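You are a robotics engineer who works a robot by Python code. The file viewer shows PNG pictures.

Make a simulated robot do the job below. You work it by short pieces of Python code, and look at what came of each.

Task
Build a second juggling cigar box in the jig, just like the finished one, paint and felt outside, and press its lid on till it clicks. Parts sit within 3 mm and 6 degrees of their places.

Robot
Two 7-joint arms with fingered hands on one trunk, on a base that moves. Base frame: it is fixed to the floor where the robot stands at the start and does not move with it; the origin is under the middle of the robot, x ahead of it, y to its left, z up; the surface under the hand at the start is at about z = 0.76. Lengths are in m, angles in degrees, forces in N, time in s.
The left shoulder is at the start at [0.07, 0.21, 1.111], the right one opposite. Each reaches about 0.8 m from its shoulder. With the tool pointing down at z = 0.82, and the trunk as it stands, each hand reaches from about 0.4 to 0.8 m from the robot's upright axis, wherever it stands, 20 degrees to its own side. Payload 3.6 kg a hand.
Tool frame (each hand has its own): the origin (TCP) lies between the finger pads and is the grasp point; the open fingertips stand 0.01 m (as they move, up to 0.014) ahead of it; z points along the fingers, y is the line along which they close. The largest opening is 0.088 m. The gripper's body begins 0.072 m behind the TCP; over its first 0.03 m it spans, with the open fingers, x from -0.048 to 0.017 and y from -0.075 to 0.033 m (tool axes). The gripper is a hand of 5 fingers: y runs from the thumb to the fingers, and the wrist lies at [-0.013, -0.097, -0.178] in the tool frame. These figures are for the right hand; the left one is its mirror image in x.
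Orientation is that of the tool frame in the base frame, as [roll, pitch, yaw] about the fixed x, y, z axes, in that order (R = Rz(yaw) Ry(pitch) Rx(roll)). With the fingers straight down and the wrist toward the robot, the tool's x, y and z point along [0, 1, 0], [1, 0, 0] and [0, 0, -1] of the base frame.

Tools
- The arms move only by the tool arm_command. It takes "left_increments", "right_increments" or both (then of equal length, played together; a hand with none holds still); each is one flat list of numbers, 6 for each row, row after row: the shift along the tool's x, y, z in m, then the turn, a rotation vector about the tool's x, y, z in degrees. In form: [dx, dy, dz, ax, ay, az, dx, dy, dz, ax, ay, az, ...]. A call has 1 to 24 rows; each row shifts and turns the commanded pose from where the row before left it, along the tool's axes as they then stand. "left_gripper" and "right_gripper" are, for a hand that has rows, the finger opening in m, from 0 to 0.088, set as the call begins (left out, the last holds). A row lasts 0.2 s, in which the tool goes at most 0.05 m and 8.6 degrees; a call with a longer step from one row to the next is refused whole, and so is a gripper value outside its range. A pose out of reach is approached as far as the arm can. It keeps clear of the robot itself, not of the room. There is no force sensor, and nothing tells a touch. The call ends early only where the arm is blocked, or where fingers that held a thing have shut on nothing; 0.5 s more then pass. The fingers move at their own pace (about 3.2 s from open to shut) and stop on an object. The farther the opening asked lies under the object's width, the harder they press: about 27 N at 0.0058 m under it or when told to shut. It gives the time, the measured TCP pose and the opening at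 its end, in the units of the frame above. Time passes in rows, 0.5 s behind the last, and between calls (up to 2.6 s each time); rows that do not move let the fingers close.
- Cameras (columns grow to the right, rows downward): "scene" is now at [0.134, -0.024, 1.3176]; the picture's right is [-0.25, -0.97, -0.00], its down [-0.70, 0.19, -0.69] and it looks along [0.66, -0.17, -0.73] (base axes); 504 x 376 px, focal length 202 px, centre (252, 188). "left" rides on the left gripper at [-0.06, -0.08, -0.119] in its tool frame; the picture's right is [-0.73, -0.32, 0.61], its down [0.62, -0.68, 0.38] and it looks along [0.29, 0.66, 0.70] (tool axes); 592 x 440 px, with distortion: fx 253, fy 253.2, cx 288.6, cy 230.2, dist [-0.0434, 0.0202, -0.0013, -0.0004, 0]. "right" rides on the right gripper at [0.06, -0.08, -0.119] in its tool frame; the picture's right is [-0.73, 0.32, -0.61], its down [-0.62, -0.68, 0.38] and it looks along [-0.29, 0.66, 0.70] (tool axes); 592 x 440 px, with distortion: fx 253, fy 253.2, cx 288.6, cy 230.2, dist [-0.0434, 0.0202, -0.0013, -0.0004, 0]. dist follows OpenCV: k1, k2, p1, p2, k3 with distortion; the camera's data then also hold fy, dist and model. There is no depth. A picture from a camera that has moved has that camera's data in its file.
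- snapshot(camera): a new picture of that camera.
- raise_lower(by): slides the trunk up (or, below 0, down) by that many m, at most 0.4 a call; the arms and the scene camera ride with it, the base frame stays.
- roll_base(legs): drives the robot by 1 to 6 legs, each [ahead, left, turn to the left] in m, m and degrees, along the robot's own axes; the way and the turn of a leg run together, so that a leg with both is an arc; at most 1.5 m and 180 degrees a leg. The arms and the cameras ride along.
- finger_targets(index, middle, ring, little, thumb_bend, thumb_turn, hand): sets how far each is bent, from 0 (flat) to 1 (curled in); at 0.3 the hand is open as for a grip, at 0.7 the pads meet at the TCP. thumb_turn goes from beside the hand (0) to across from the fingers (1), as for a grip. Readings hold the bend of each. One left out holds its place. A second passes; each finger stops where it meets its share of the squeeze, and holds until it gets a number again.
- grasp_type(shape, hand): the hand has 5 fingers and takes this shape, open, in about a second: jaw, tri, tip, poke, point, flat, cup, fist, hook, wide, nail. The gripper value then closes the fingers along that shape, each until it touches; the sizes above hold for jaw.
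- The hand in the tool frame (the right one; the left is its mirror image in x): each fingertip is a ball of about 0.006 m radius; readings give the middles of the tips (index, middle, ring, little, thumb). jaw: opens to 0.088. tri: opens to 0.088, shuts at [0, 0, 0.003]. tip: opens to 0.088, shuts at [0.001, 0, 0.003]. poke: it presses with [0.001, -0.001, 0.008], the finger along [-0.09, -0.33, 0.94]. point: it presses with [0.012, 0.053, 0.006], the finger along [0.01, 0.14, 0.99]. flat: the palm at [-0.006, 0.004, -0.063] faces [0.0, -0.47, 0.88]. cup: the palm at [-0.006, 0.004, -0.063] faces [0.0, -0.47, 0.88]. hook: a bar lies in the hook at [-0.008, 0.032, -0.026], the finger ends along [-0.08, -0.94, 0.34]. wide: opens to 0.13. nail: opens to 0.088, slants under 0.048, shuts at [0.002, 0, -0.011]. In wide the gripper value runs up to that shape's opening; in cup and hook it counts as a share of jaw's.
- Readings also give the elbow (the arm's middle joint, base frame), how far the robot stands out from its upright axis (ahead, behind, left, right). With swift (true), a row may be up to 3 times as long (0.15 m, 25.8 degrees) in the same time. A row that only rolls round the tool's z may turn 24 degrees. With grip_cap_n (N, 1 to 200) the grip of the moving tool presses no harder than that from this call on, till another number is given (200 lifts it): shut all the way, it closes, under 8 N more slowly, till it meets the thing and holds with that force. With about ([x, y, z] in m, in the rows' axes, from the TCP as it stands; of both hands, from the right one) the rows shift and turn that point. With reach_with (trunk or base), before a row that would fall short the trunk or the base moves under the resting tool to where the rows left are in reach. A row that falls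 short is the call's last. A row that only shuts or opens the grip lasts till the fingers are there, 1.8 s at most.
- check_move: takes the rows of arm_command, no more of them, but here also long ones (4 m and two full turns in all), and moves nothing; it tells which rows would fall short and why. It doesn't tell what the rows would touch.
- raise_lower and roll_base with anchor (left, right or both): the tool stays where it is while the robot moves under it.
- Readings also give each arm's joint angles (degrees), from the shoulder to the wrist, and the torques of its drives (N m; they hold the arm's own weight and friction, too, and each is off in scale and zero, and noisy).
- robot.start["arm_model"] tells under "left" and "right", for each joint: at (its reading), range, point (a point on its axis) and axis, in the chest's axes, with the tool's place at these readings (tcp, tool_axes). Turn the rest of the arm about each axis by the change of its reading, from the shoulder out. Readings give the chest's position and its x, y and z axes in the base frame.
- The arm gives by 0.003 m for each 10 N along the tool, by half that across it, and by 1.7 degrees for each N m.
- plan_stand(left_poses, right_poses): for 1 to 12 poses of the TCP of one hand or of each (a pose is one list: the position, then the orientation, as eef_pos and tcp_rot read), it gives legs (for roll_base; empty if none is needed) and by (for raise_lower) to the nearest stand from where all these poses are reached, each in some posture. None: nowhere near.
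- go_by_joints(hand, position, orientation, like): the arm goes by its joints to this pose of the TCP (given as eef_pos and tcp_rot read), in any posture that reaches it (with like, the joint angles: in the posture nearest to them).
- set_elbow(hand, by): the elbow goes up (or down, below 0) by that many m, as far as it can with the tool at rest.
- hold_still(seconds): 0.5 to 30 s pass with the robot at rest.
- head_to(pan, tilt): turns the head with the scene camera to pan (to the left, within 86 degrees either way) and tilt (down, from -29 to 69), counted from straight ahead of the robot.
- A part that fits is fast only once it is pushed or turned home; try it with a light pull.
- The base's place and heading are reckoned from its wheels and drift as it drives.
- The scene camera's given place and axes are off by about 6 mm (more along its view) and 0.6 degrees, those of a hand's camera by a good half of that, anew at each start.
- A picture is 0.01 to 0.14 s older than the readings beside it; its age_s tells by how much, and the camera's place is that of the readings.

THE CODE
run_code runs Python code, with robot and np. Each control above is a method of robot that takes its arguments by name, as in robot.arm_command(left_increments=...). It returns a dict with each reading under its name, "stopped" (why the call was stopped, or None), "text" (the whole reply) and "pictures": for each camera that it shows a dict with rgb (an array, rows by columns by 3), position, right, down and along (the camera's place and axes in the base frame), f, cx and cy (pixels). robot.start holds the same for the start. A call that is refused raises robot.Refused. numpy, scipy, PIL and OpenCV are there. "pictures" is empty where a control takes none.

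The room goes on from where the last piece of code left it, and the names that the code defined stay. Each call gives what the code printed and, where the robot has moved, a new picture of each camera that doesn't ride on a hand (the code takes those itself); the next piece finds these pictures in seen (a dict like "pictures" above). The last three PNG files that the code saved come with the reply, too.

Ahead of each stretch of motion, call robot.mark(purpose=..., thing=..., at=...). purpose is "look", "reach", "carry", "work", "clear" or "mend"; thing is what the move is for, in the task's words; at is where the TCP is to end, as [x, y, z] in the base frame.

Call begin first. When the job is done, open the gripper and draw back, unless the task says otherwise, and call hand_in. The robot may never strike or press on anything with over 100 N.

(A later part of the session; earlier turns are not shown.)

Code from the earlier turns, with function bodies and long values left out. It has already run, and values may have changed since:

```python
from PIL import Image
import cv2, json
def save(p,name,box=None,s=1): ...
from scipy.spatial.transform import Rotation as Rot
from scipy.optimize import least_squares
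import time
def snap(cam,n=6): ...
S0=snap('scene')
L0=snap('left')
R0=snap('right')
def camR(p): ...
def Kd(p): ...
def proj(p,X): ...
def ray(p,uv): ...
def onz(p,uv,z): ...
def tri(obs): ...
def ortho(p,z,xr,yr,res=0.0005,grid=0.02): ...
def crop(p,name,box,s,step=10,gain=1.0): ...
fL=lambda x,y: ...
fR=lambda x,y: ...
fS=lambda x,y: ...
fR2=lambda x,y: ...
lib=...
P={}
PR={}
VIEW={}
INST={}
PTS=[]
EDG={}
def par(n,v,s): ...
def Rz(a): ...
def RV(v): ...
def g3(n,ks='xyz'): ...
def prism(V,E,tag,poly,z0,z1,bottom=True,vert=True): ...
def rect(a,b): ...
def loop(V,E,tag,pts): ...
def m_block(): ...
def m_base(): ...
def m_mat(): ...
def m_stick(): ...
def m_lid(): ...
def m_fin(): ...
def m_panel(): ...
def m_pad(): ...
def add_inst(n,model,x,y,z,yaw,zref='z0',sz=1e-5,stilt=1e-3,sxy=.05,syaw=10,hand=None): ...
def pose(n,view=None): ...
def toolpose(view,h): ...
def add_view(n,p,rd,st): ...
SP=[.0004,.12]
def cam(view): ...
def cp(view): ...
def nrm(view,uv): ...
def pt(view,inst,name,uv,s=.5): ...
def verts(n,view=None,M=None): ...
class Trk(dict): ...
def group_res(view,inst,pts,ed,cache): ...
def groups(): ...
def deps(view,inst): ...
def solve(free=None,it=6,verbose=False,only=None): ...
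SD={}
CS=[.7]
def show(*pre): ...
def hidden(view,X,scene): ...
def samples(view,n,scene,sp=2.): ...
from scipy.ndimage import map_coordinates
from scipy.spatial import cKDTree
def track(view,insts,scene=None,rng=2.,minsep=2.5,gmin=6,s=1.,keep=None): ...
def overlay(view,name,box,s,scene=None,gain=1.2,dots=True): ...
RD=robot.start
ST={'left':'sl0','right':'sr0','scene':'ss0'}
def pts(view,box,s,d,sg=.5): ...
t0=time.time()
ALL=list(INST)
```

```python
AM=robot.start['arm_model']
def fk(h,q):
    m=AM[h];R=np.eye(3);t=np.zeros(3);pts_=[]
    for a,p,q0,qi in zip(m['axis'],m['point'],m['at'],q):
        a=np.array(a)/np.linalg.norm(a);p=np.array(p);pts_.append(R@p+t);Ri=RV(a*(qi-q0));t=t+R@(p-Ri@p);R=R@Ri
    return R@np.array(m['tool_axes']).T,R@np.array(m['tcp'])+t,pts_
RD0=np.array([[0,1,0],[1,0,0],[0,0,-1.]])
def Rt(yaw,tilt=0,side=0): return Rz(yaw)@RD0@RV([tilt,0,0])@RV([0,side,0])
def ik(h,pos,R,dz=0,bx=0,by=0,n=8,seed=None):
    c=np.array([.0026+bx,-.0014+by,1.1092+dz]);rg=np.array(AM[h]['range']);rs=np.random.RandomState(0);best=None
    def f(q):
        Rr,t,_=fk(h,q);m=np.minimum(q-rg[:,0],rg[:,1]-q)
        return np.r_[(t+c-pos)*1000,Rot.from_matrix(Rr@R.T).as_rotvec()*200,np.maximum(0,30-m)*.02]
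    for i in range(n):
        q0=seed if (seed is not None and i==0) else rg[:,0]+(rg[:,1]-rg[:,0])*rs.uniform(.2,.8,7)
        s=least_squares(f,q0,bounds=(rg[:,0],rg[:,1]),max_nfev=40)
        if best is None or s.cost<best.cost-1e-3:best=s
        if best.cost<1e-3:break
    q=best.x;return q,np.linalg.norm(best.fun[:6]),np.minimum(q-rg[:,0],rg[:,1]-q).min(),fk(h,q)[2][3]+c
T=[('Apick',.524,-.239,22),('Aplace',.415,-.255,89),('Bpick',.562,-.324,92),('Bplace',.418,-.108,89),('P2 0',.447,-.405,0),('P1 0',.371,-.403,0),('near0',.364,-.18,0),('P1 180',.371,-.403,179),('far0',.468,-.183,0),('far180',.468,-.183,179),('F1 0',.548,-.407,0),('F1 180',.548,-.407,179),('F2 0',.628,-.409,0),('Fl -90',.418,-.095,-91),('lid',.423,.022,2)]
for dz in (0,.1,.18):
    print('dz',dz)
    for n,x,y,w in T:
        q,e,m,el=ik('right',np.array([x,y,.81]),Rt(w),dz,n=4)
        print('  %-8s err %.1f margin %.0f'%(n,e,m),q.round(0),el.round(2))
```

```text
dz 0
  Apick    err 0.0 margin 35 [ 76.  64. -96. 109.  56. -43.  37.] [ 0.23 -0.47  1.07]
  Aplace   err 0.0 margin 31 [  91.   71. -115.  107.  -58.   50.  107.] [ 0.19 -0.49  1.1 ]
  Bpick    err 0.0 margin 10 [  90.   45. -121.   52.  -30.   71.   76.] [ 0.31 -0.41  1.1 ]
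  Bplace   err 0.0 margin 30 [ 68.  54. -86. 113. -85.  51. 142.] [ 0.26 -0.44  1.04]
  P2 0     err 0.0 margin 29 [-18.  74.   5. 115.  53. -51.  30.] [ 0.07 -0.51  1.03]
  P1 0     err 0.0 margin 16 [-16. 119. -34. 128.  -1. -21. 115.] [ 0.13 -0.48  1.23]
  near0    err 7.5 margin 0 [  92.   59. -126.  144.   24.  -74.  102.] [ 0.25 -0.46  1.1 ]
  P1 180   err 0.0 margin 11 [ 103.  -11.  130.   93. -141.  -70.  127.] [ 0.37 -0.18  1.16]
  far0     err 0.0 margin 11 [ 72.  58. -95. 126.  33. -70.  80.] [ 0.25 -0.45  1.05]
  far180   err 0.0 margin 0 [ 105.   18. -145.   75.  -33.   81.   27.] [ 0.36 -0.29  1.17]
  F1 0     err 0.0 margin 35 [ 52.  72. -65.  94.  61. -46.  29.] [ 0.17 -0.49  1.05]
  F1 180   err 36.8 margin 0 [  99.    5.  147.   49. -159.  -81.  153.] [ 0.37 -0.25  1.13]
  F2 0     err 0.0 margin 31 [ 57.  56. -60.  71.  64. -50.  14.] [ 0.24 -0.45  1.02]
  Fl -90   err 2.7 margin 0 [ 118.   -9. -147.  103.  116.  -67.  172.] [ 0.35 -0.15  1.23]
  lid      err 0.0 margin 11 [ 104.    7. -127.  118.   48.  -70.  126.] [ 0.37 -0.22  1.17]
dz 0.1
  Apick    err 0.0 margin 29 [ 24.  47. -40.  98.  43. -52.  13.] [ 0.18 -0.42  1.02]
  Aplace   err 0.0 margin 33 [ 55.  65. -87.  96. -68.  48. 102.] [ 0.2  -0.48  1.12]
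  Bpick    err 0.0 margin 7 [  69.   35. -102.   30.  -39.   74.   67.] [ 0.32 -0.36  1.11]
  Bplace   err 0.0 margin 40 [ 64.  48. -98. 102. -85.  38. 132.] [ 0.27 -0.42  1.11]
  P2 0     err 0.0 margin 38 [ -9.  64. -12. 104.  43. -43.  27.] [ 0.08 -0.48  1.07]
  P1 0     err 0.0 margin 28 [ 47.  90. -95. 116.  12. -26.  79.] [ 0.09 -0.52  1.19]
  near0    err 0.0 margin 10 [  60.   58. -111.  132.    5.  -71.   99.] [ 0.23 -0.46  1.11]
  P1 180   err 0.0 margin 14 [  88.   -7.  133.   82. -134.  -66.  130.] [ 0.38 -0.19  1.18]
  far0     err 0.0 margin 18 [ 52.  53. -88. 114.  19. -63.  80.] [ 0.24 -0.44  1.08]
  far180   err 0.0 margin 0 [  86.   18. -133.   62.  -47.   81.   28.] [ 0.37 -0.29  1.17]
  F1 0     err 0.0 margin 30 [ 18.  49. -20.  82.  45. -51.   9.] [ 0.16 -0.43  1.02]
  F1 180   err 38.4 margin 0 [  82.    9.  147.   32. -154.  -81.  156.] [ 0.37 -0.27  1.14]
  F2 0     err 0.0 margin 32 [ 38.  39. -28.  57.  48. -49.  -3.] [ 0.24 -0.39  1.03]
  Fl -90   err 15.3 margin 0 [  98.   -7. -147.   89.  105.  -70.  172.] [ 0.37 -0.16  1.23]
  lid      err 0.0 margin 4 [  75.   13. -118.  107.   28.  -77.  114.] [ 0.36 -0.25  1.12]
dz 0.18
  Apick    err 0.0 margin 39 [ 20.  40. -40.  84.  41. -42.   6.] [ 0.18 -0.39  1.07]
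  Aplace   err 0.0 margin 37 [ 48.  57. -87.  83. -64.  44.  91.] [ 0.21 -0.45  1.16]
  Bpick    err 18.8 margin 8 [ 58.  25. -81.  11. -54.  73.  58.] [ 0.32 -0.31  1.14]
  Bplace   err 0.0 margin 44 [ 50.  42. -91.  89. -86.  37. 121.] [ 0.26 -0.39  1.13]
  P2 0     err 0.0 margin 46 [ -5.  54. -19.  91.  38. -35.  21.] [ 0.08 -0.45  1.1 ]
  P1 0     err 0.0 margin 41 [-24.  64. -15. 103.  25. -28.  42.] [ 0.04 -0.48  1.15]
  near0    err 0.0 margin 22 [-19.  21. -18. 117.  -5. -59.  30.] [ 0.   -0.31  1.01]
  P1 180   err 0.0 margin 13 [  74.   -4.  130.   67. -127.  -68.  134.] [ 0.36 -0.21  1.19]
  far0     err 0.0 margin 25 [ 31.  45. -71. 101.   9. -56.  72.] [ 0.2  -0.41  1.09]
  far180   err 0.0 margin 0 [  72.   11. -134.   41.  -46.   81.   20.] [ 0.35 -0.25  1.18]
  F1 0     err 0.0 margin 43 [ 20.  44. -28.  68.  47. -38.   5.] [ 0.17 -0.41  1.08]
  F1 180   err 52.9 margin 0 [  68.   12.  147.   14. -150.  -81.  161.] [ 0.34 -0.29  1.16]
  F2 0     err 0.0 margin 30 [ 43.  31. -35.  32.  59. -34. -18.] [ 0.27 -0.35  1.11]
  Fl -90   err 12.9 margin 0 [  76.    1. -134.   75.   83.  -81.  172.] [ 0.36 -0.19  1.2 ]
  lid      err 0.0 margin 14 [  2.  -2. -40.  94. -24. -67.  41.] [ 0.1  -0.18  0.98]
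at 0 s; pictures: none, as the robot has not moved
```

```python
def unit(v): v=np.array(v,float);return v/np.linalg.norm(v)
def rotm(a,th):
    return Rot.from_rotvec(np.outer(th,a)).as_matrix()
def pk1(a,u,v):
    u=u-np.outer(u@a,a);v=v-np.outer(v@a,a);return np.arctan2(np.cross(u,v)@a,(u*v).sum(1))
def dec3(a1,a2,a3,R):
    v=R@a3;u=np.tile(a3,(len(R),1));c=a1@a2
    al=(c*(u@a2)-v@a1)/(c*c-1);be=(c*(v@a1)-u@a2)/(c*c-1);n=np.cross(a1,a2)
    g=np.sqrt(np.maximum(0,(1-al**2-be**2-2*al*be*c)/(n@n)));out=[]
    for s in(1,-1):
        z=np.outer(al,a1)+np.outer(be,a2)+np.outer(s*g,n);t2=pk1(a2,u,z);t1=pk1(a1,z,v)
        R3=np.transpose(rotm(a1,t1)@rotm(a2,t2),(0,2,1))@R;e=unit(np.cross(a3,[.3,.5,.8]));t3=pk1(a3,np.tile(e,(len(R),1)),R3@e)
        out.append(np.degrees(np.c_[t1,t2,t3]))
    return out
KM={}
for h in AM:
    m=AM[h];ax=[unit(a) for a in m['axis']];p=np.array(m['point']);rg=np.array(m['range']);q4=np.linspace(rg[3,0],rg[3,1],300)
    W=rotm(ax[3],np.radians(q4-m['at'][3]))@(p[5]-p[3])+p[3];d=np.linalg.norm(W-p[1],axis=1);k=d.argmax();TR=np.array(m['tool_axes']).T
    KM[h]=dict(ax=ax,p=p,rg=rg,q4=q4[k:][::-1],d=d[k:][::-1],at=np.array(m['at']),TR=TR,w=TR.T@(p[5]-m['tcp']))
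def aik(h,pos,R,bx=0,by=0,dz=0,hd=0,N=72):
    K=KM[h];Rb=Rz(hd);R=Rb.T@R;pos=Rb.T@(np.array(pos)-[.0026+bx,-.0014+by,1.1092+dz]);S=K['p'][1];w=pos+R@K['w']-S;d=np.linalg.norm(w)
    if d>K['d'][-1] or d<K['d'][0]:return None
    q4=np.interp(d,K['d'],K['q4']);R4=RV(K['ax'][3]*(q4-K['at'][3]));w0=R4@(K['p'][5]-K['p'][3])+K['p'][3]-S
    Ra=Rot.align_vectors([w],[w0])[0].as_matrix();Rs=rotm(unit(w),np.linspace(-np.pi,np.pi,N,endpoint=False))@Ra
    el=Rs@(K['p'][3]-S)+S;Rw=np.transpose(Rs@R4,(0,2,1))@R@K['TR'].T;Q=[]
    for a in dec3(*K['ax'][:3],Rs):
        for b in dec3(*K['ax'][4:],Rw):
            q=np.c_[a,np.full(N,q4-K['at'][3]),b]+K['at'];Q.append((q+180)%360-180)
    Q=np.vstack(Q);el=np.vstack([el]*4);m=np.minimum(Q-K['rg'][:,0],K['rg'][:,1]-Q).min(1)
    return Q,m,el
def marg(h,x,y,w,z=.815,side=0,tilt=0,**k):
    r=aik(h,[x,y,z],Rt(w,tilt,side),**k)
    if r is None:return -99,None
    i=r[1].argmax();return r[1][i],r[0][i].round(0)
print(marg('right',.524,-.239,22))
JOBS={'A':[('right',(.524,-.239,22),(.415,-.255,89))],
'B':[('right',(.55,-.324,92),(.405,-.108,89)),('left',(.55,-.324,-88),(.405,-.108,-91))],
'near':[(h,(x,-.404,-1),(.364,-.18,-1)) for h in('right','left') for x in(.371,.447)],
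'far':[(h,(x,-.404,a),(.468,-.183,178-a)) for h in('right','left') for x in(.371,.447) for a in(-1,179)],
'Fr':[('right',(x,-.408,-1),(.415,-.268,89)) for x in(.628,)],
'Fl':[(h,(.548,-.408,a),(.418,-.095,a-90)) for h in('right','left') for a in(-1,179)],
'lid':[(h,(.423,.022,2),(.416,-.182,-1)) for h in('right','left')]}
def evalstand(bx,by,hd,dzs=(0,.1,.2)):
    out={}
    for j,ops in JOBS.items():
        out[j]=max((min(marg(h,*a,bx=bx,by=by,hd=hd,dz=dz)[0],marg(h,*b,bx=bx,by=by,hd=hd,dz=dz)[0]),i,dz) for i,(h,a,b) in enumerate(ops) for dz in dzs)
    return out
t0=time.time()
for bx in(0,.06,.12):
  for by in(.15,0,-.1,-.2,-.3):
    o=evalstand(bx,by,0);print(bx,by,' '.join('%s %.0f(o%d,%.1f)'%(j,*v) for j,v in o.items()))
print(time.time()-t0)
```

```text
(np.float64(34.88361176316067), array([  86.,   63., -107.,  109.,   57.,  -40.,   40.]))
0 0.15 A 25(o0,0.2) B -99(o1,0.2) near 35(o1,0.2) far 8(o1,0.0) Fr 15(o0,0.0) Fl 2(o0,0.1) lid 23(o0,0.2)
0 0 A 42(o0,0.2) B 15(o0,0.1) near 26(o1,0.2) far 13(o1,0.1) Fr 37(o0,0.1) Fl 6(o0,0.0) lid 17(o0,0.2)
0 -0.1 A 47(o0,0.2) B 26(o0,0.1) near 22(o1,0.2) far 12(o1,0.2) Fr 46(o0,0.2) Fl 3(o0,0.1) lid 14(o1,0.2)
0 -0.2 A 41(o0,0.2) B 34(o0,0.1) near 17(o1,0.2) far 15(o1,0.2) Fr 48(o0,0.2) Fl 2(o2,0.0) lid 19(o1,0.2)
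0 -0.3 A 30(o0,0.1) B 36(o1,0.1) near 15(o3,0.2) far 14(o1,0.2) Fr 38(o0,0.2) Fl 18(o2,0.0) lid 23(o1,0.2)
0.06 0.15 A 32(o0,0.2) B -1(o0,0.0) near 29(o1,0.2) far 17(o1,0.1) Fr 28(o0,0.0) Fl 4(o0,0.2) lid 25(o0,0.2)
0.06 0 A 48(o0,0.2) B 25(o0,0.1) near 23(o1,0.2) far 15(o1,0.2) Fr 47(o0,0.2) Fl 7(o0,0.0) lid 18(o0,0.2)
0.06 -0.1 A 42(o0,0.2) B 35(o0,0.2) near 25(o1,0.2) far 14(o1,0.2) Fr 46(o0,0.2) Fl 4(o0,0.0) lid 14(o1,0.2)
0.06 -0.2 A 34(o0,0.2) B 40(o0,0.2) near 18(o1,0.2) far 16(o1,0.2) Fr 43(o0,0.2) Fl 4(o2,0.0) lid 20(o1,0.2)
0.06 -0.3 A 31(o0,0.2) B 37(o1,0.2) near 13(o2,0.2) far 12(o5,0.1) Fr 36(o0,0.2) Fl 18(o2,0.2) lid 25(o1,0.2)
0.12 0.15 A 38(o0,0.2) B 11(o0,0.1) near 24(o1,0.2) far 19(o1,0.2) Fr 33(o0,0.2) Fl 2(o0,0.2) lid 24(o0,0.2)
0.12 0 A 39(o0,0.2) B 32(o0,0.2) near 19(o1,0.2) far 16(o3,0.2) Fr 43(o0,0.2) Fl 11(o0,0.0) lid 19(o0,0.2)
0.12 -0.1 A 36(o0,0.2) B 37(o0,0.2) near 23(o1,0.2) far 17(o1,0.2) Fr 36(o0,0.2) Fl 8(o1,0.2) lid 15(o1,0.2)
0.12 -0.2 A 26(o0,0.2) B 42(o0,0.2) near 20(o1,0.2) far 17(o1,0.2) Fr 36(o0,0.2) Fl 8(o1,0.2) lid 21(o1,0.2)
0.12 -0.3 A 22(o0,0.2) B 36(o1,0.2) near 14(o2,0.2) far 14(o4,0.2) Fr 28(o0,0.2) Fl 14(o2,0.2) lid 24(o1,0.2)
3.3228719234466553
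at 0 s; pictures: none, as the robot has not moved
```

```python
for n,x,y,w in [('Bpick',.542,-.324,92),('near0',.364,-.18,-1),('P1 180',.371,-.403,179),('far180',.468,-.183,179),('Fl -90',.418,-.095,-91),('far0',.468,-.183,-1)]:
    for dz in(0.0,.06,.12,.16):
        print(n,dz,[ (s,round(marg('right',x,y,w,z=.80,dz=dz,side=s)[0])) for s in(-15,0,15)],marg('right',x,y,w,z=.80,dz=dz)[1],'hi',round(marg('right',x,y,w,z=.86,dz=dz)[0]))
def handmask(view,poly):
    m=np.zeros(VIEW[view]['rgb'].shape[:2],np.uint8);cv2.fillPoly(m,[np.array(poly,np.int32)],1);VIEW[view]['mask']=m
handmask('L0',[(0,200),(210,170),(295,210),(260,260),(345,340),(345,375),(300,375),(200,320),(130,440),(0,440)])
handmask('R0',[(592,230),(370,172),(283,215),(320,262),(220,360),(222,395),(280,385),(370,335),(470,440),(592,440)])
hi=lambda e,X:X[2]>P['z0']+.014
for n in('P1','P2','F1','F2'):INST[n]['keep']=hi
par('rL',.128,.005);par('sH',.009,.003)
for k in range(3):
    for v in('S0','L0','R0'):track(v,ALL,ALL,rng=2 if k==0 else 1.5,s=1.2 if v=='S0' else 1)
    solve(it=4)
solve(it=1,verbose=True);show('scene','left','right','',*INST)
```

```text
Bpick 0.0 [(-15, 30), (0, 16), (15, -6)] [  94.   47. -129.   60.  -26.   65.   74.] hi 13
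Bpick 0.06 [(-15, 32), (0, 17), (15, -99)] [  85.   42. -129.   51.  -21.   64.   67.] hi 16
Bpick 0.12 [(-15, 33), (0, 15), (15, -99)] [  74.   34. -131.   35.  -12.   66.   59.] hi 17
Bpick 0.16 [(-15, 32), (0, -99), (15, -99)] None hi 16
near0 0.0 [(-15, 0), (0, -99), (15, 0)] None hi -99
near0 0.06 [(-15, 5), (0, 7), (15, 9)] [  86.   51. -136.  137.   10.  -72.  114.] hi -99
near0 0.12 [(-15, 15), (0, 15), (15, 19)] [-23.  -8.   0. 127.  -4. -66.  -4.] hi 7
near0 0.16 [(-15, 19), (0, 22), (15, 27)] [-24.   0.  -4. 119.  -4. -59.   5.] hi 11
P1 180 0.0 [(-15, 6), (0, 13), (15, 9)] [ 104.   -8.  134.   92. -145.  -68.  130.] hi 10
P1 180 0.06 [(-15, 7), (0, 14), (15, 9)] [  93.   -8.  132.   86. -136.  -67.  129.] hi 13
P1 180 0.12 [(-15, 7), (0, 13), (15, 11)] [  82.   -7.  130.   77. -130.  -68.  130.] hi 14
P1 180 0.16 [(-15, 7), (0, 14), (15, 12)] [  76.   -5.  131.   69. -128.  -67.  133.] hi 14
far180 0.0 [(-15, 2), (0, 0), (15, -3)] [ 103.   19. -143.   74.  145.  -81. -152.] hi -2
far180 0.06 [(-15, 5), (0, 2), (15, -2)] [  93.   17. -141.   66.  141.  -79. -153.] hi 0
far180 0.12 [(-15, 5), (0, 3), (15, -1)] [  83.   14. -141.   55.  140.  -78. -157.] hi 2
far180 0.16 [(-15, 4), (0, 3), (15, 0)] [  76.   10. -142.   44.  142.  -78. -161.] hi 3
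Fl -90 0.0 [(-15, 2), (0, 6), (15, 6)] [ 111.   -2. -140.  103.  -74.   75.   -3.] hi 5
Fl -90 0.06 [(-15, 2), (0, 5), (15, 3)] [ 100.   -1. -140.   97.  -82.   76.    0.] hi 6
Fl -90 0.12 [(-15, 3), (0, 4), (15, 4)] [  90.   -3. -143.   88.  -86.   74.    0.] hi 5
Fl -90 0.16 [(-15, 3), (0, 5), (15, 3)] [  83.   -3. -142.   81.  -91.   75.   -1.] hi 5
far0 0.0 [(-15, 10), (0, 19), (15, 20)] [  98.   51. -127.  125.   33.  -60.   98.] hi 15
far0 0.06 [(-15, 10), (0, 22), (15, 27)] [  85.   49. -123.  118.   24.  -59.  100.] hi 19
far0 0.12 [(-15, 13), (0, 25), (15, 36)] [  72.   47. -118.  110.   16.  -56.  101.] hi 22
far0 0.16 [(-15, 18), (0, 28), (15, 43)] [  65.   44. -116.  103.   12.  -53.  102.] hi 24
L0/A n69 0.09; L0/B n105 0.15; L0/s1 n28 0.08; L0/s2 n32 0.20; L0/base n83 0.14; L0/lid n23 0.12; L0/fin n83 0.16; R0/A n125 0.14; R0/s1 n63 0.26; R0/s2 n37 0.15; R0/fin n81 0.26; R0/B n48 0.13; R0/mat n290 0.12; R0/F2 n8 0.13; R0/F1 n10 0.14; R0/P2 n96 0.21; R0/base n117 0.12; R0/P1 n85 0.12; S0/fin n68 0.10; S0/lid n92 0.20; S0/base n70 0.21; S0/mat n181 0.20; S0/A n24 0.10; S0/B n24 0.17; S0/F2 n5 0.18; S0/F1 n5 0.25; S0/P2 n4 0.40; S0/P1 n4 0.11; S0/s1 n5 0.13; S0/s2 n5 0.08; L0/mat n116 0.11; L0/F2 n26 0.18;
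scene x=-3.21(3.21) y=4.75(3.21) z=-1.28(3.19) a=-0.62(0.24) b=0.40(0.24) c=-0.34(0.22)
left x=0.02(2.43) y=-1.18(2.26) z=-2.18(2.14) a=-0.31(0.23) b=0.25(0.22) c=0.03(0.20)
right x=-0.21(2.19) y=-1.13(2.51) z=2.48(2.17) a=-0.24(0.19) b=0.31(0.17) c=-0.24(0.19)
 z0=767.21(4.74) kL=116.27(1.10) kW=20.30(0.25) kH=43.17(0.58) nw=15.51(0.55) tw=27.23(1.28) lt=3.00(2.00) td=7.72(0.37) gs=51.05(1.00) gw=4.49(1.42) gd=5.93(0.67) hs=31.34(0.35) hy=-0.05(0.25) bW=113.14(1.10) bL=173.50(1.61) bT=5.00(2.00) py=73.20(0.76) ph=8.85(1.19) mW=352.70(3.31) mL=622.48(5.79) sL=91.08(0.96) sW=10.10(0.25) sH=11.91(0.50) lW=115.45(1.17) lL=175.21(1.75) lT=5.18(0.35) D1=38.15(0.51) D2=49.95(0.75) d1=14.98(1.35) d2=19.61(1.89) pL=139.96(1.65) pT=4.73(0.20) pH=40.89(1.89) E1=43.08(6.58) E2=17.14(3.06) e1=14.00(5.00) e2=5.00(3.00) rL=127.16(1.73) fL=108.11(1.27) fT=3.52(0.64) fH=40.19(1.49) fn=12.91(1.63) ft=24.00(4.00) fl=4.00(2.00) fd=7.25(1.21) fh=41.54(2.02)
A x=522.91(2.81) y=-240.74(2.23) z=0.00(0.00) w=-67.57(0.27) a=0.00(0.00) b=0.00(0.00)
B x=561.17(3.07) y=-325.25(2.41) z=0.00(0.00) w=182.09(0.29) a=0.00(0.00) b=0.00(0.00)
base x=415.38(2.43) y=-183.99(2.23) z=6.25(0.64) w=-1.29(0.25) a=0.00(0.00) b=0.00(0.00)
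mat x=509.80(2.84) y=-186.18(2.40) z=0.00(0.00) w=-1.13(0.23) a=0.00(0.00) b=0.00(0.00)
s1 x=597.37(3.35) y=-147.23(2.51) z=0.00(0.00) w=-1.14(0.35) a=0.00(0.00) b=0.00(0.00)
s2 x=595.68(3.32) y=-227.73(2.34) z=0.00(0.00) w=-1.21(0.39) a=0.00(0.00) b=0.00(0.00)
lid x=422.32(2.67) y=19.32(3.28) z=13.85(1.12) w=2.53(0.32) a=0.00(0.00) b=0.00(0.00)
fin x=610.99(3.50) y=17.64(3.40) z=55.97(0.87) w=-1.39(0.28) a=0.00(0.00) b=0.00(0.00)
P1 x=370.12(2.66) y=-404.39(2.69) z=0.14(0.92) w=-91.03(0.39) a=0.06(1.67) b=0.56(1.27)
P2 x=447.29(2.72) y=-406.31(2.71) z=0.27(0.92) w=-90.83(0.60) a=1.89(1.41) b=0.85(1.23)
F1 x=545.86(3.30) y=-407.96(2.78) z=-0.07(0.94) w=-91.61(0.82) a=0.00(0.50) b=-0.04(0.49)
F2 x=625.51(3.65) y=-409.37(2.89) z=0.14(0.92) w=-90.81(0.82) a=-0.00(0.49) b=0.06(0.48)
at 0 s; pictures: none, as the robot has not moved
```

```python
LOG=[]
def upd(r,pr=True,h='right'):
    global RD
    RD=r;LOG.append({k:v for k,v in r.items() if k!='pictures'})
    if pr: print('t',r['t'],'stopped',r['stopped'],h,r[h+'_eef_pos'],r[h+'_tcp_rot'],'w',r[h+'_width'],'\n  q',r[h+'_joint angles'],'tau',r[h+'_joint torques'],'chest',r['chest position'])
    return r
def cur(h): return Rot.from_euler('xyz',RD[h+'_tcp_rot'],degrees=True).as_matrix(),np.array(RD[h+'_eef_pos'])
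def rv(R): return np.degrees(Rot.from_matrix(R).as_rotvec())
def rows_of(start,poses):
    R0_,p0=start;out=[]
    for R,p in poses:
        out+=list(R0_.T@(np.array(p)-p0))+list(rv(R0_.T@R));R0_,p0=R,np.array(p)
    return [float(x) for x in out]
def path(start,wps,v=.035,w=7.5,ease=True):
    ps=[start]+[(R,np.array(p,float)) for R,p in wps]
    d=[max(np.linalg.norm(b[1]-a[1])/v,np.linalg.norm(rv(a[0].T@b[0]))/w,1e-6) for a,b in zip(ps,ps[1:])];c=np.r_[0,np.cumsum(d)]
    n=max(1,int(np.ceil(c[-1]+(1 if ease and c[-1]>2 else 0))));st=np.ones(n)
    if ease and n>3: st[0]=st[-1]=.5
    out=[]
    for s in np.cumsum(st)/st.sum()*c[-1]:
        i=min(np.searchsorted(c,s-1e-9)-1,len(d)-1);i=max(i,0);f=(s-c[i])/d[i];a,b=ps[i],ps[i+1]
        out.append((a[0]@RV(rv(a[0].T@b[0])*f),a[1]+(b[1]-a[1])*f))
    return out
def go(h,wps,grip=None,v=.035,w=7.5,pad=0,pr=True,**kw):
    s=cur(h);rows=rows_of(s,path(s,wps,v,w))+[0.]*6*pad
    for i in range(0,len(rows),144):
        k={h+'_increments':rows[i:i+144]}
        if grip is not None and i==0:k[h+'_gripper']=grip
        r=upd(robot.arm_command(**k,**kw),pr,h)
        if r['stopped']:print(r['text'][:600]);break
    return r
def chk(h,wps): return robot.check_move(**{h+'_increments':rows_of(cur(h),wps)})['text']
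STN={}
def look(tag,cams=('right','left','scene'),n=5):
    st={}
    for c in('left','right','scene'):
        key=(c,)+(tuple(RD[c+'_eef_pos'])+tuple(RD[c+'_tcp_rot']) if c!='scene' else tuple(RD['chest position'])+tuple(RD['head pan, tilt']))
        st[c]=STN.setdefault(key,'s'+c[0]+tag)
    for c in cams: add_view(c[0].upper()+tag,snap(c,n if c!='scene' else 2),RD,st)
robot.mark(purpose='reach',thing='end block',at=[.53,-.259,.80])
r=upd(robot.raise_lower(by=.12));look('1')
r=upd(robot.grasp_type(shape='tri',hand='right'));print(r['text'])
R_,t_=pose('A');gA=t_+R_@[.019,0,0];yA=P['A.w']+90
print(gA,yA,chk('right',[(Rt(yA),[gA[0],gA[1],.86]),(Rt(yA),[gA[0],gA[1],.795])]))
```

```text
t 2.1 stopped None right [0.37, -0.4319, 1.1529] [-179.9, -0.1, 89.9] w 0.0881 
  q [-60.7, 73.6, 87.7, 126.2, 86.0, -80.9, 20.0] tau [5.15, 5.16, 4.42, -0.32, -0.18, 0.27, 0.0] chest [0.0033, -0.0032, 1.2304]
t 3.0 stopped None right [0.3706, -0.4309, 1.1516] [-179.9, -0.1, 89.9] w 0.0865 
  q [-60.6, 73.5, 87.7, 126.3, 86.0, -81.0, 20.0] tau [4.62, 4.95, 4.26, -0.29, -0.28, 0.32, 0.0] chest [0.0032, -0.0031, 1.2304]
t: 3.0
left_eef_pos: [0.5612, -0.098, 1.2993]
left_tcp_rot: [-179.9, -0.1, 90.0]
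left_width: 0.0877
left_shape: jaw
left_bend: [0.3, 0.3, 0.3, 0.3, 0.3, 0.97]
left_fingertips: [[-0.0052, 0.0487, 0.0017], [0.0085, 0.0502, 0.0035], [0.0236, 0.0494, 0.0], [0.0354, 0.0479, -0.016], [0.0, -0.0501, 0.001]]
left_joint angles: [128.9, -3.7, -101.5, 59.9, 97.5, -80.9, 62.9]
left_joint torques: [13.06, 4.42, 4.1, -2.52, -0.27, 0.2, 0.12]
left_elbow: [0.3077, 0.1636, 1.419]
right_eef_pos: [0.3706, -0.4309, 1.1516]
right_tcp_rot: [-179.9, -0.1, 89.9]
right_width: 0.0865
right_shape: tri
right_bend: [0.31, 0.3, 0.91, 0.92, 0.3, 0.97]
right_fingertips: [[0.007, 0.0487, 0.0021], [-0.0069, 0.0503, 0.0024], [-0.021, -0.006, -0.0412], [-0.0313, -0.0071, -0.0467], [0.0, -0.0503, 0.0008]]
right_joint angles: [-60.6, 73.5, 87.7, 126.3, 86.0, -81.0, 20.0]
right_joint torques: [4.62, 4.95, 4.26, -0.29, -0.28, 0.32, 0.0]
right_elbow: [0.0178, -0.5129, 1.201]
trunk travel left (down, up): [-0.766, 0.174]
robot x, y, heading: [-0.0008, -0.0031, 0.2]
stands out: [0.625, 0.267, 0.267, 0.575]
chest position: [0.0032, -0.0031, 1.2304]
chest axes: [[1.0, 0.0, -0.002], [0.0, 1.0, 0.002], [0.002, -0.002, 1.0]]
head pan, tilt: [-14.7, 46.5]
[ 0.5302 -0.2583  0.7672] 22.432410325014615 right hand would fall short: row 1, 2 (row 1: joint 1, 2 at its end (1 is at the shoulder); short by 0.013 m and 1.0 degrees; another posture of the arm reaches the last pose; with reach_with the robot looks for a place from which the rows are in reach)
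right fingertips at the last pose, as now bent (base frame): [[0.572, -0.233, 0.794], [0.578, -0.246, 0.794], [0.532, -0.28, 0.838], [0.533, -0.29, 0.844], [0.483, -0.277, 0.795]]
at 3 s; pictures: scene
```

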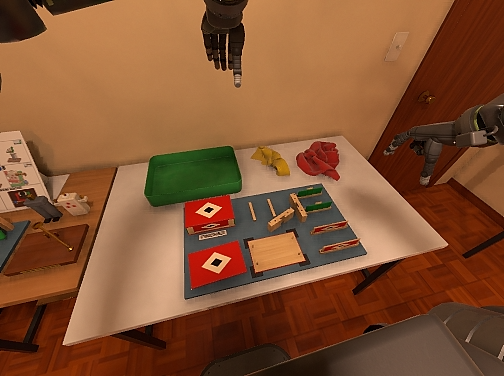

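```python
def opts(h,pos,R,k=3,mn=3,**kw):
    c=RD['chest position'];Q,m,el=aik(h,pos,R,bx=c[0]-.0026,by=c[1]+.0014,dz=c[2]-1.1092,**kw)
    for i in np.where(m>mn)[0][::k]:print(Q[i].round(0),round(m[i]),el[i].round(2))
opts('right',[gA[0],gA[1],.88],Rt(yA))
for v in('S1','L1','R1'):
    if v[0]!='S':VIEW[v]['mask']=VIEW[v[0]+'0']['mask']
for k in range(2):
    for v in('S1','L1','R1'):track(v,ALL,ALL,rng=2 if k==0 else 1.5,s=1.2 if v=='S1' else 1)
    solve(it=3)
show('right','','A','sr1','sr0')
print(chk('right',[(Rt(yA),[.53,-.36,1.0]),(Rt(yA),[gA[0],gA[1],.86]),(Rt(yA),[gA[0],gA[1],.795])]))
```

```text
[ 102.  -19.  142.  102.  -49.  -57. -128.] 4 [ 0.36 -0.12  0.04]
[  94.   57. -129.  102.   50.  -24.   52.] 18 [ 0.26 -0.45 -0.  ]
[  74.   62. -102.  102.   54.  -34.   36.] 42 [ 0.23 -0.46 -0.05]
[ 50.  61. -71. 102.  54. -43.  25.] 38 [ 0.21 -0.46 -0.1 ]
[ 32.  55. -46. 102.  51. -53.  15.] 28 [ 0.19 -0.45 -0.15]
[ 22.  46. -28. 102.  47. -62.   6.] 19 [ 0.17 -0.42 -0.2 ]
[ 16.  35. -14. 102.  42. -70.  -3.] 11 [ 0.17 -0.38 -0.24]
[ 14.  24.  -3. 102.  35. -77. -13.] 4 [ 0.17 -0.33 -0.26]
[  99.   54. -136.  102. -134.   21. -122.] 11 [ 0.26 -0.45  0.01]
[  82.   61. -112.  102. -127.   30. -139.] 33 [ 0.24 -0.46 -0.03]
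[  58.   62.  -81.  102. -126.   40. -151.] 21 [ 0.21 -0.47 -0.08]
[  37.   57.  -53.  102. -128.   50. -162.] 10 [ 0.19 -0.45 -0.13]
[  14.   24.   -3.  102. -145.   77.  167.] 4 [ 0.17 -0.33 -0.26]
right x=-0.22(2.14) y=-1.92(2.22) z=1.96(2.09) a=-0.27(0.17) b=0.41(0.14) c=-0.27(0.18)
 z0=770.18(2.86) kL=115.60(0.52) kW=20.22(0.16) kH=42.88(0.40) nw=15.41(0.51) tw=27.15(1.03) lt=3.00(2.00) td=7.72(0.30) gs=50.85(0.86) gw=4.44(1.41) gd=5.89(0.63) hs=31.17(0.23) hy=-0.01(0.25) bW=112.56(0.51) bL=172.13(0.73) bT=5.00(2.00) py=72.63(0.48) ph=8.77(1.16) mW=350.67(1.39) mL=618.57(2.45) sL=90.49(0.57) sW=10.11(0.21) sH=11.92(0.46) lW=114.26(0.61) lL=173.90(0.83) lT=5.16(0.34) D1=37.99(0.34) D2=49.73(0.48) d1=14.51(0.92) d2=19.24(1.24) pL=138.70(1.04) pT=4.72(0.17) pH=41.45(1.64) E1=43.20(6.67) E2=17.56(3.02) e1=14.00(5.00) e2=5.00(3.00) rL=126.17(1.27) fL=107.37(0.82) fT=3.42(0.63) fH=40.30(1.31) fn=12.91(1.66) ft=24.00(4.00) fl=4.00(2.00) fd=7.24(1.07) fh=41.78(1.84)
A x=522.03(2.31) y=-240.95(2.20) z=0.00(0.00) w=-67.59(0.26) a=0.00(0.00) b=0.00(0.00)
sr1 x=-0.03(0.35) y=-0.31(0.35) z=0.17(0.36) a=-0.10(0.09) b=0.00(0.09) c=-0.01(0.09)
sr0 x=0.07(0.35) y=0.32(0.35) z=-0.18(0.36) a=0.03(0.09) b=0.01(0.09) c=-0.02(0.09)
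right hand would fall short: row 2, 3 (row 2: joint 1, 2 at its end (1 is at the shoulder); short by 0.017 m and 0.0 degrees; another posture of the arm reaches the last pose; with reach_with the robot looks for a place from which the rows are in reach)
right fingertips at the last pose, as now bent (base frame): [[0.572, -0.233, 0.795], [0.578, -0.246, 0.794], [0.532, -0.28, 0.838], [0.533, -0.29, 0.844], [0.483, -0.278, 0.795]]
at 3 s; pictures: scene
```

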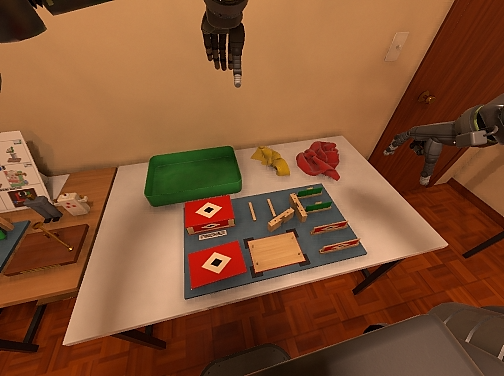

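```python
r=upd(robot.go_by_joints(hand='right',position=[.5293,-.2585,.885],orientation=[180,0,90+22.4],like=[60,62,-85,102,54,-39,30]))
look('2',('right',))
overlay('R2','a.png',(0,0,592,440),2,ALL)
```

```text
t 7.9 stopped None right [0.5293, -0.2588, 0.8844] [179.9, -0.1, 112.5] w 0.0865 
  q [59.0, 62.9, -81.2, 103.1, 54.2, -40.7, 29.0] tau [16.01, 3.96, 4.83, 1.27, -0.14, 0.25, 0.01] chest [0.0034, -0.0022, 1.2298]
at 8 s; pictures: scene, a.png
```

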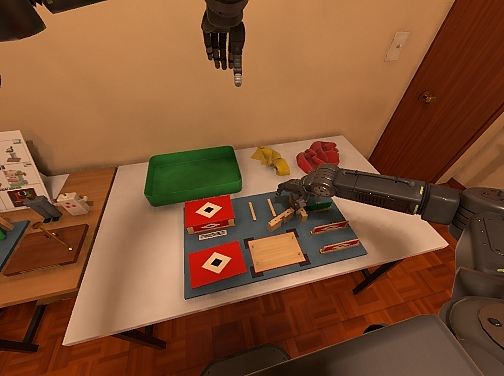

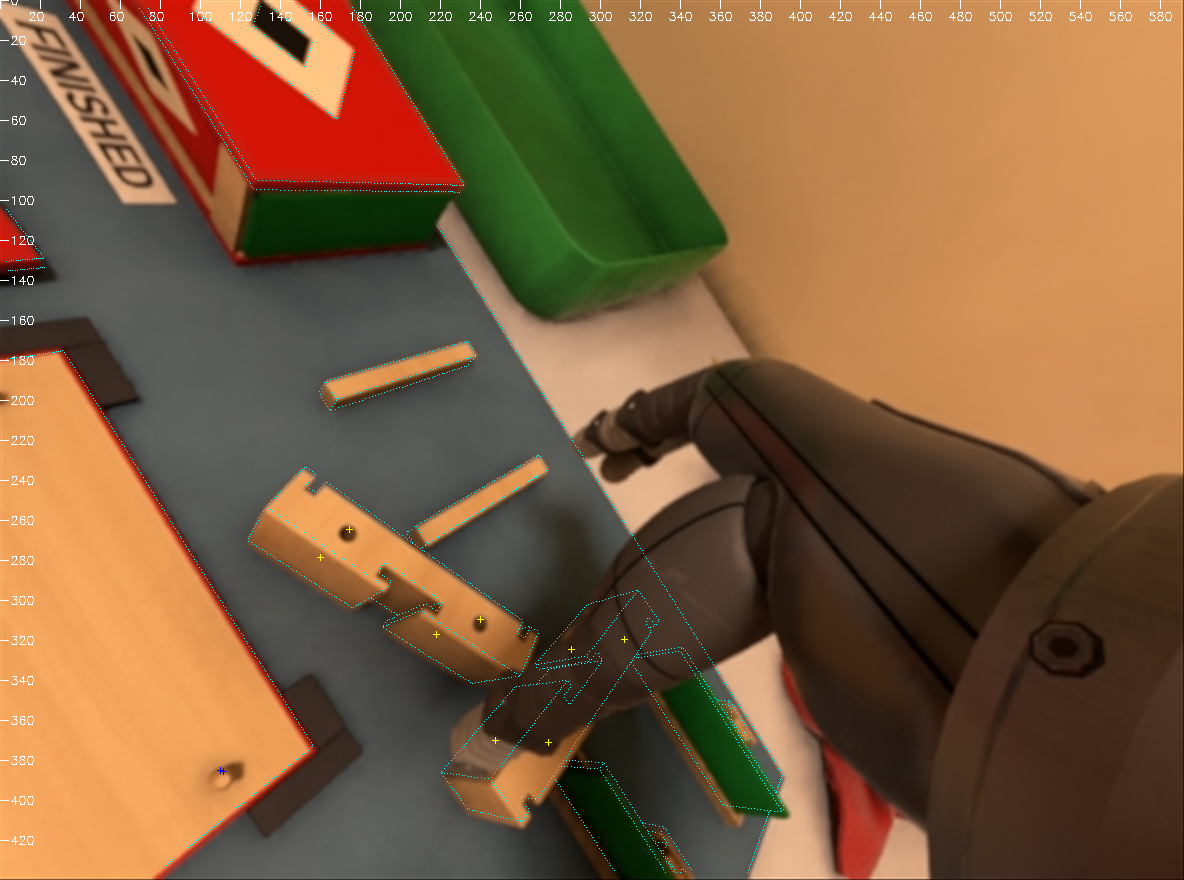

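```python
HM_open=[(592,230),(540,236),(440,195),(380,174),(340,180),(283,215),(298,245),(330,243),(300,275),(240,338),(220,360),(222,395),(250,392),(282,380),(300,362),(385,325),(460,440),(592,440)]
handmask('R2',HM_open)
def hole(view,inst,k,rad=6,s=.3,thr=.5):
    p=cp(view);u=proj(p,verts(inst,view)[k])[0];im=p['f32'][...,0]
    for _ in range(4):
        x,y=np.meshgrid(np.arange(int(u[0])-rad,int(u[0])+rad+2),np.arange(int(u[1])-rad,int(u[1])+rad+2));g=im[y,x];m=np.hypot(x-u[0],y-u[1])<=rad
        hi_=np.percentile(g[m],85);lo=g[m].min();w=np.clip(((hi_-g)/(hi_-lo)-.2)/.4,0,1)*m;u=np.array([(w*x).sum(),(w*y).sum()])/w.sum()
    PTS[:]=[q for q in PTS if q[:3]!=(view,inst,k)];pt(view,inst,k,u,s);return u
print(hole('R2','A','h0',7),hole('R2','A','h1',6))
solve(it=3)
def refit(vs,rngs=(3,2,1.5),**k):
    for rg_ in rngs:
        for v in vs:track(v,VIEW[v].get('insts',VIEW[v]['scene']),rng=rg_,s=1.2 if v[0]=='S' else 1)
        solve(it=3,**k)
VIEW['R2']['scene']=ALL
refit(['R2']);refit(list(VIEW),(1.5,))
show('right','','A','B','base','sr2')
overlay('R2','a.png',(90,220,290,420),6)
crop(VIEW['R2'],'b.png',(90,220,290,420),6,gain=1.2);
```

```text
[173.5901 266.7167] [239.7069 312.1402]
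right x=1.19(1.69) y=-1.83(1.77) z=2.60(1.90) a=-0.25(0.15) b=0.31(0.11) c=-0.36(0.15)
 z0=772.51(2.29) kL=114.87(0.33) kW=20.22(0.12) kH=42.77(0.30) nw=15.47(0.41) tw=27.30(0.73) lt=3.15(0.50) td=7.78(0.18) gs=50.25(0.40) gw=4.26(0.71) gd=5.83(0.34) hs=30.99(0.15) hy=-0.12(0.14) bW=111.96(0.30) bL=171.28(0.47) bT=5.00(2.00) py=72.36(0.42) ph=8.69(1.14) mW=348.87(0.81) mL=615.61(1.42) sL=89.97(0.46) sW=10.10(0.16) sH=11.66(0.38) lW=114.60(0.39) lL=173.58(0.57) lT=5.18(0.18) D1=37.94(0.27) D2=49.55(0.39) d1=14.10(0.69) d2=18.78(0.98) pL=138.06(0.93) pT=4.70(0.17) pH=41.23(1.59) E1=43.94(6.22) E2=17.56(2.97) e1=14.00(5.00) e2=5.00(3.00) rL=125.63(1.15) fL=106.38(0.71) fT=3.41(0.63) fH=41.27(1.18) fn=12.85(1.24) ft=24.52(1.70) fl=4.00(2.00) fd=7.37(0.78) fh=42.62(1.06)
A x=520.94(1.76) y=-242.55(1.80) z=0.00(0.00) w=-67.54(0.21) a=0.00(0.00) b=0.00(0.00)
B x=559.05(1.94) y=-326.07(1.95) z=0.00(0.00) w=182.22(0.24) a=0.00(0.00) b=0.00(0.00)
base x=414.58(1.58) y=-186.44(1.58) z=6.00(0.43) w=-1.14(0.20) a=0.00(0.00) b=0.00(0.00)
sr2 x=0.16(0.38) y=0.03(0.38) z=-0.15(0.37) a=0.04(0.08) b=0.06(0.09) c=0.03(0.07)
at 8 s; pictures: a.png, b.png
```

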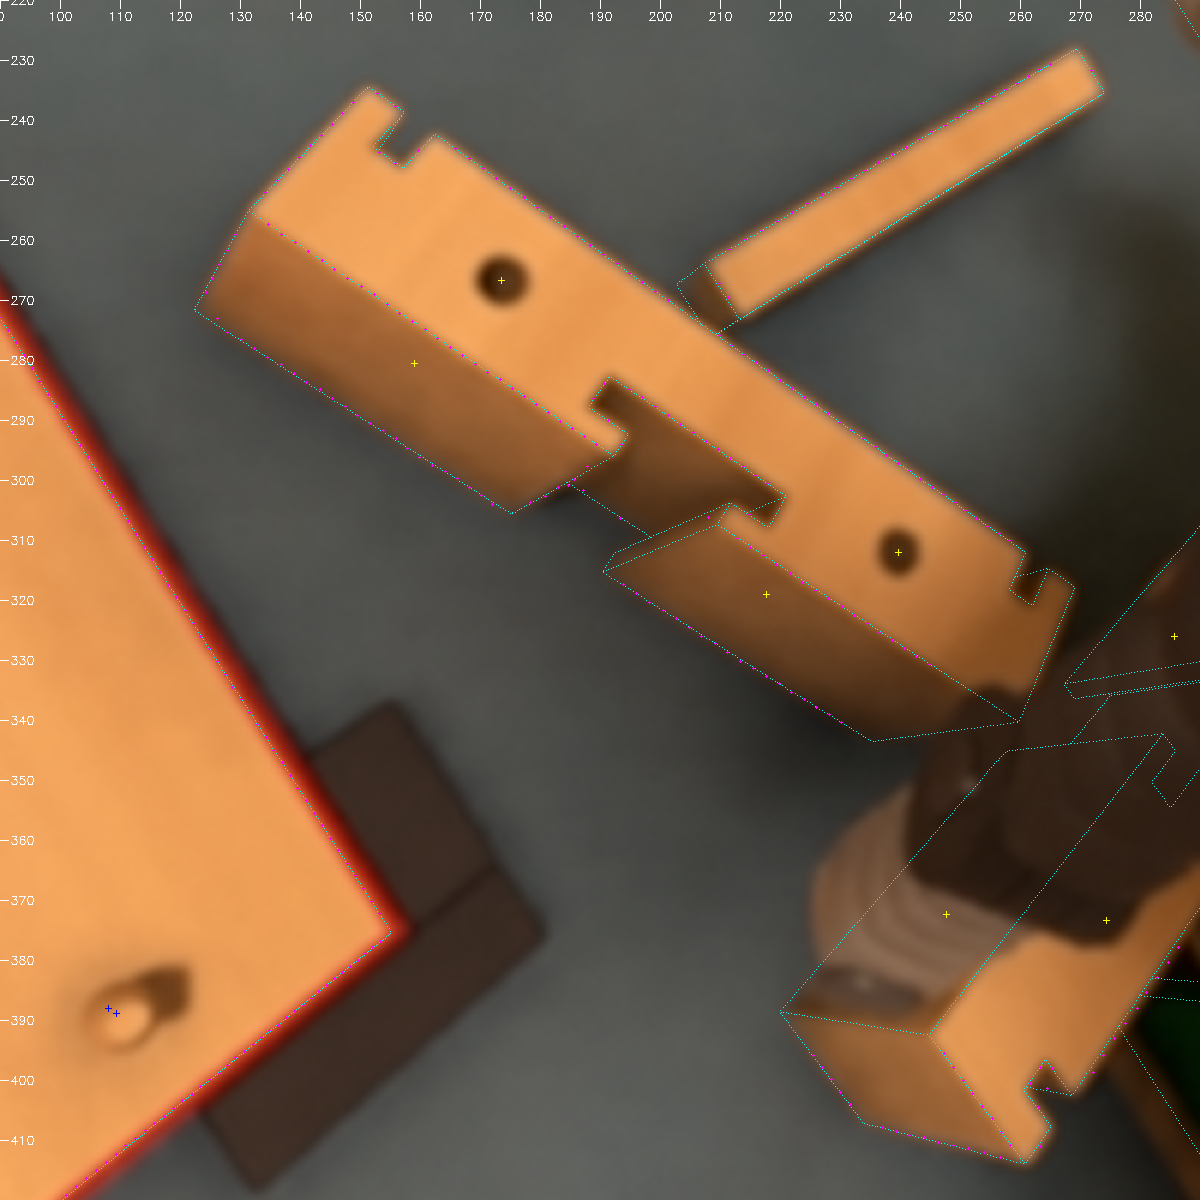

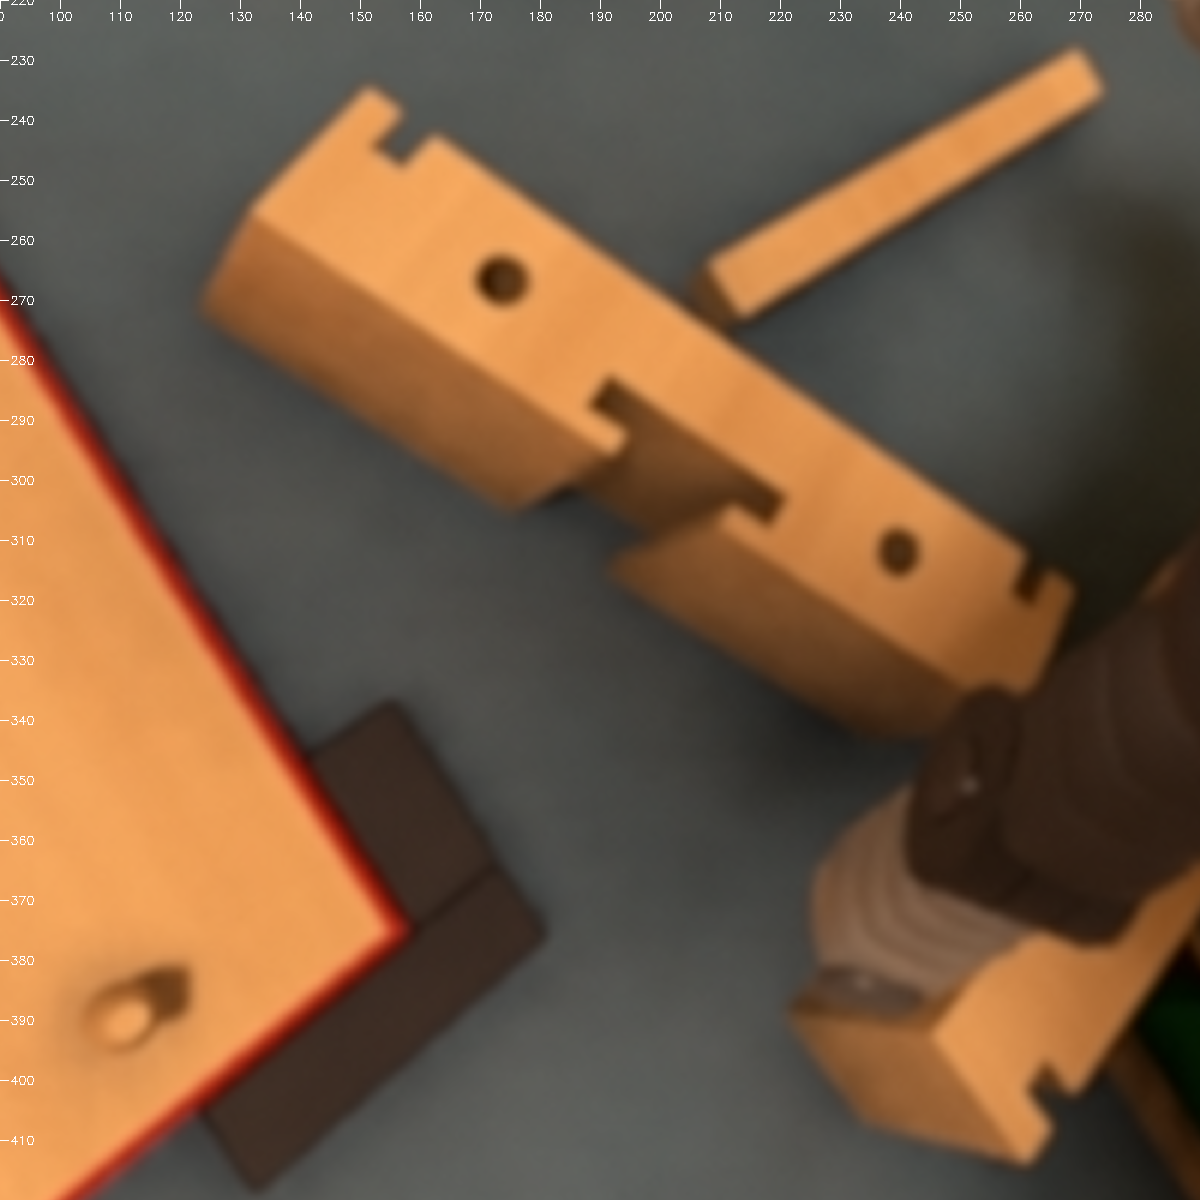

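```python
R_,t_=pose('A');gA=t_+R_@[.019,0,.028];yA=P['A.w']+90;print(gA,yA)
r=go('right',[(Rt(yA),gA)],grip=.045,v=.02)
print(r['right_fingertips'])
look('3',('right',))
overlay('R3','a.png',(0,0,592,440),2,ALL)
```

```text
[ 0.5282 -0.2601  0.8005] 22.46119709562994
t 9.6 stopped None right [0.5273, -0.2607, 0.8008] [180.0, 0.0, 112.5] w 0.0444 
  q [50.4, 56.8, -82.2, 92.2, 46.9, -31.2, 30.2] tau [15.0, 4.02, 4.45, 1.36, -0.28, 0.27, 0.02] chest [0.0034, -0.0021, 1.2298]
[[0.0064, 0.028, 0.0033], [-0.0064, 0.0277, 0.0036], [-0.0208, -0.0061, -0.0458], [-0.0313, -0.0072, -0.0524], [0.0008, -0.0289, 0.0027]]
at 10 s; pictures: scene, a.png
```

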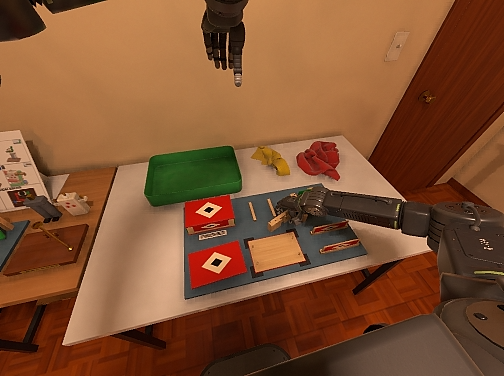

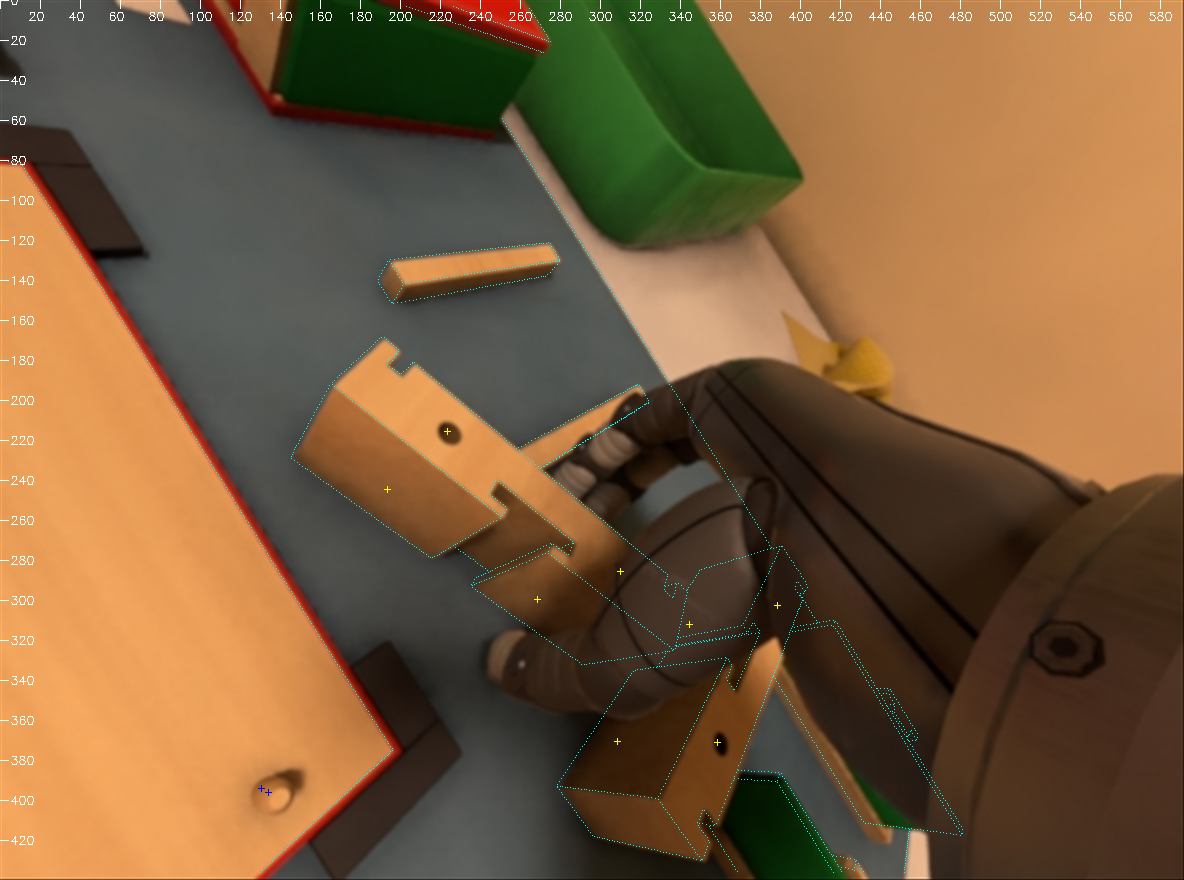

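```python
HM_45=[(592,230),(540,236),(440,195),(380,174),(340,180),(300,200),(265,238),(300,265),(295,310),(245,310),(235,335),(260,360),(320,365),(360,345),(388,322),(455,420),(460,440),(592,440)]
handmask('R3',HM_45);VIEW['R3']['scene']=ALL
print(hole('R3','A','h0',10),hole('R3','B','h1',8))
refit(['R3']);refit(list(VIEW),(1.5,))
show('right','','A','B','base','sr2','sr3')
overlay('R3','a.png',(130,160,330,340),6)
crop(VIEW['R3'],'b.png',(110,340,220,440),10,gain=1.2);
R_,t_=pose('A');Rr,tr=cur('right');print(Rr.T@(t_-tr))
```

```text
[224.4515 216.4993] [360.2144 371.9088]
right x=1.24(1.61) y=-2.04(1.73) z=3.00(1.85) a=-0.24(0.14) b=0.31(0.10) c=-0.32(0.14)
 z0=772.20(2.18) kL=114.72(0.27) kW=20.18(0.09) kH=43.04(0.22) nw=15.69(0.22) tw=27.43(0.46) lt=3.12(0.25) td=7.85(0.12) gs=50.32(0.24) gw=4.34(0.41) gd=5.93(0.23) hs=30.95(0.11) hy=-0.09(0.10) bW=111.90(0.26) bL=171.31(0.40) bT=5.00(2.00) py=72.41(0.40) ph=8.77(1.14) mW=348.92(0.65) mL=615.73(1.16) sL=89.78(0.41) sW=10.13(0.13) sH=12.32(0.27) lW=114.52(0.35) lL=173.53(0.51) lT=5.44(0.13) D1=37.95(0.26) D2=49.61(0.38) d1=14.06(0.68) d2=18.92(0.93) pL=138.07(0.91) pT=4.69(0.17) pH=41.36(1.58) E1=44.09(6.18) E2=17.47(3.01) e1=14.00(5.00) e2=5.00(3.00) rL=125.57(1.14) fL=106.41(0.63) fT=2.69(0.29) fH=42.02(0.91) fn=12.59(1.25) ft=26.03(1.16) fl=4.00(2.00) fd=8.03(0.60) fh=42.53(0.90)
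A x=521.37(1.62) y=-242.72(1.75) z=0.00(0.00) w=-67.59(0.20) a=0.00(0.00) b=0.00(0.00)
B x=559.55(1.80) y=-326.44(1.88) z=0.00(0.00) w=182.17(0.22) a=0.00(0.00) b=0.00(0.00)
base x=415.11(1.45) y=-186.43(1.52) z=5.85(0.35) w=-1.16(0.19) a=0.00(0.00) b=0.00(0.00)
sr2 x=0.28(0.28) y=-0.25(0.28) z=-0.23(0.27) a=0.00(0.07) b=0.08(0.08) c=0.01(0.06)
sr3 x=-0.14(0.29) y=0.33(0.28) z=0.08(0.31) a=0.13(0.07) b=-0.03(0.08) c=0.04(0.07)
[0.0189 0.0014 0.0286]
at 10 s; pictures: a.png, b.png
```

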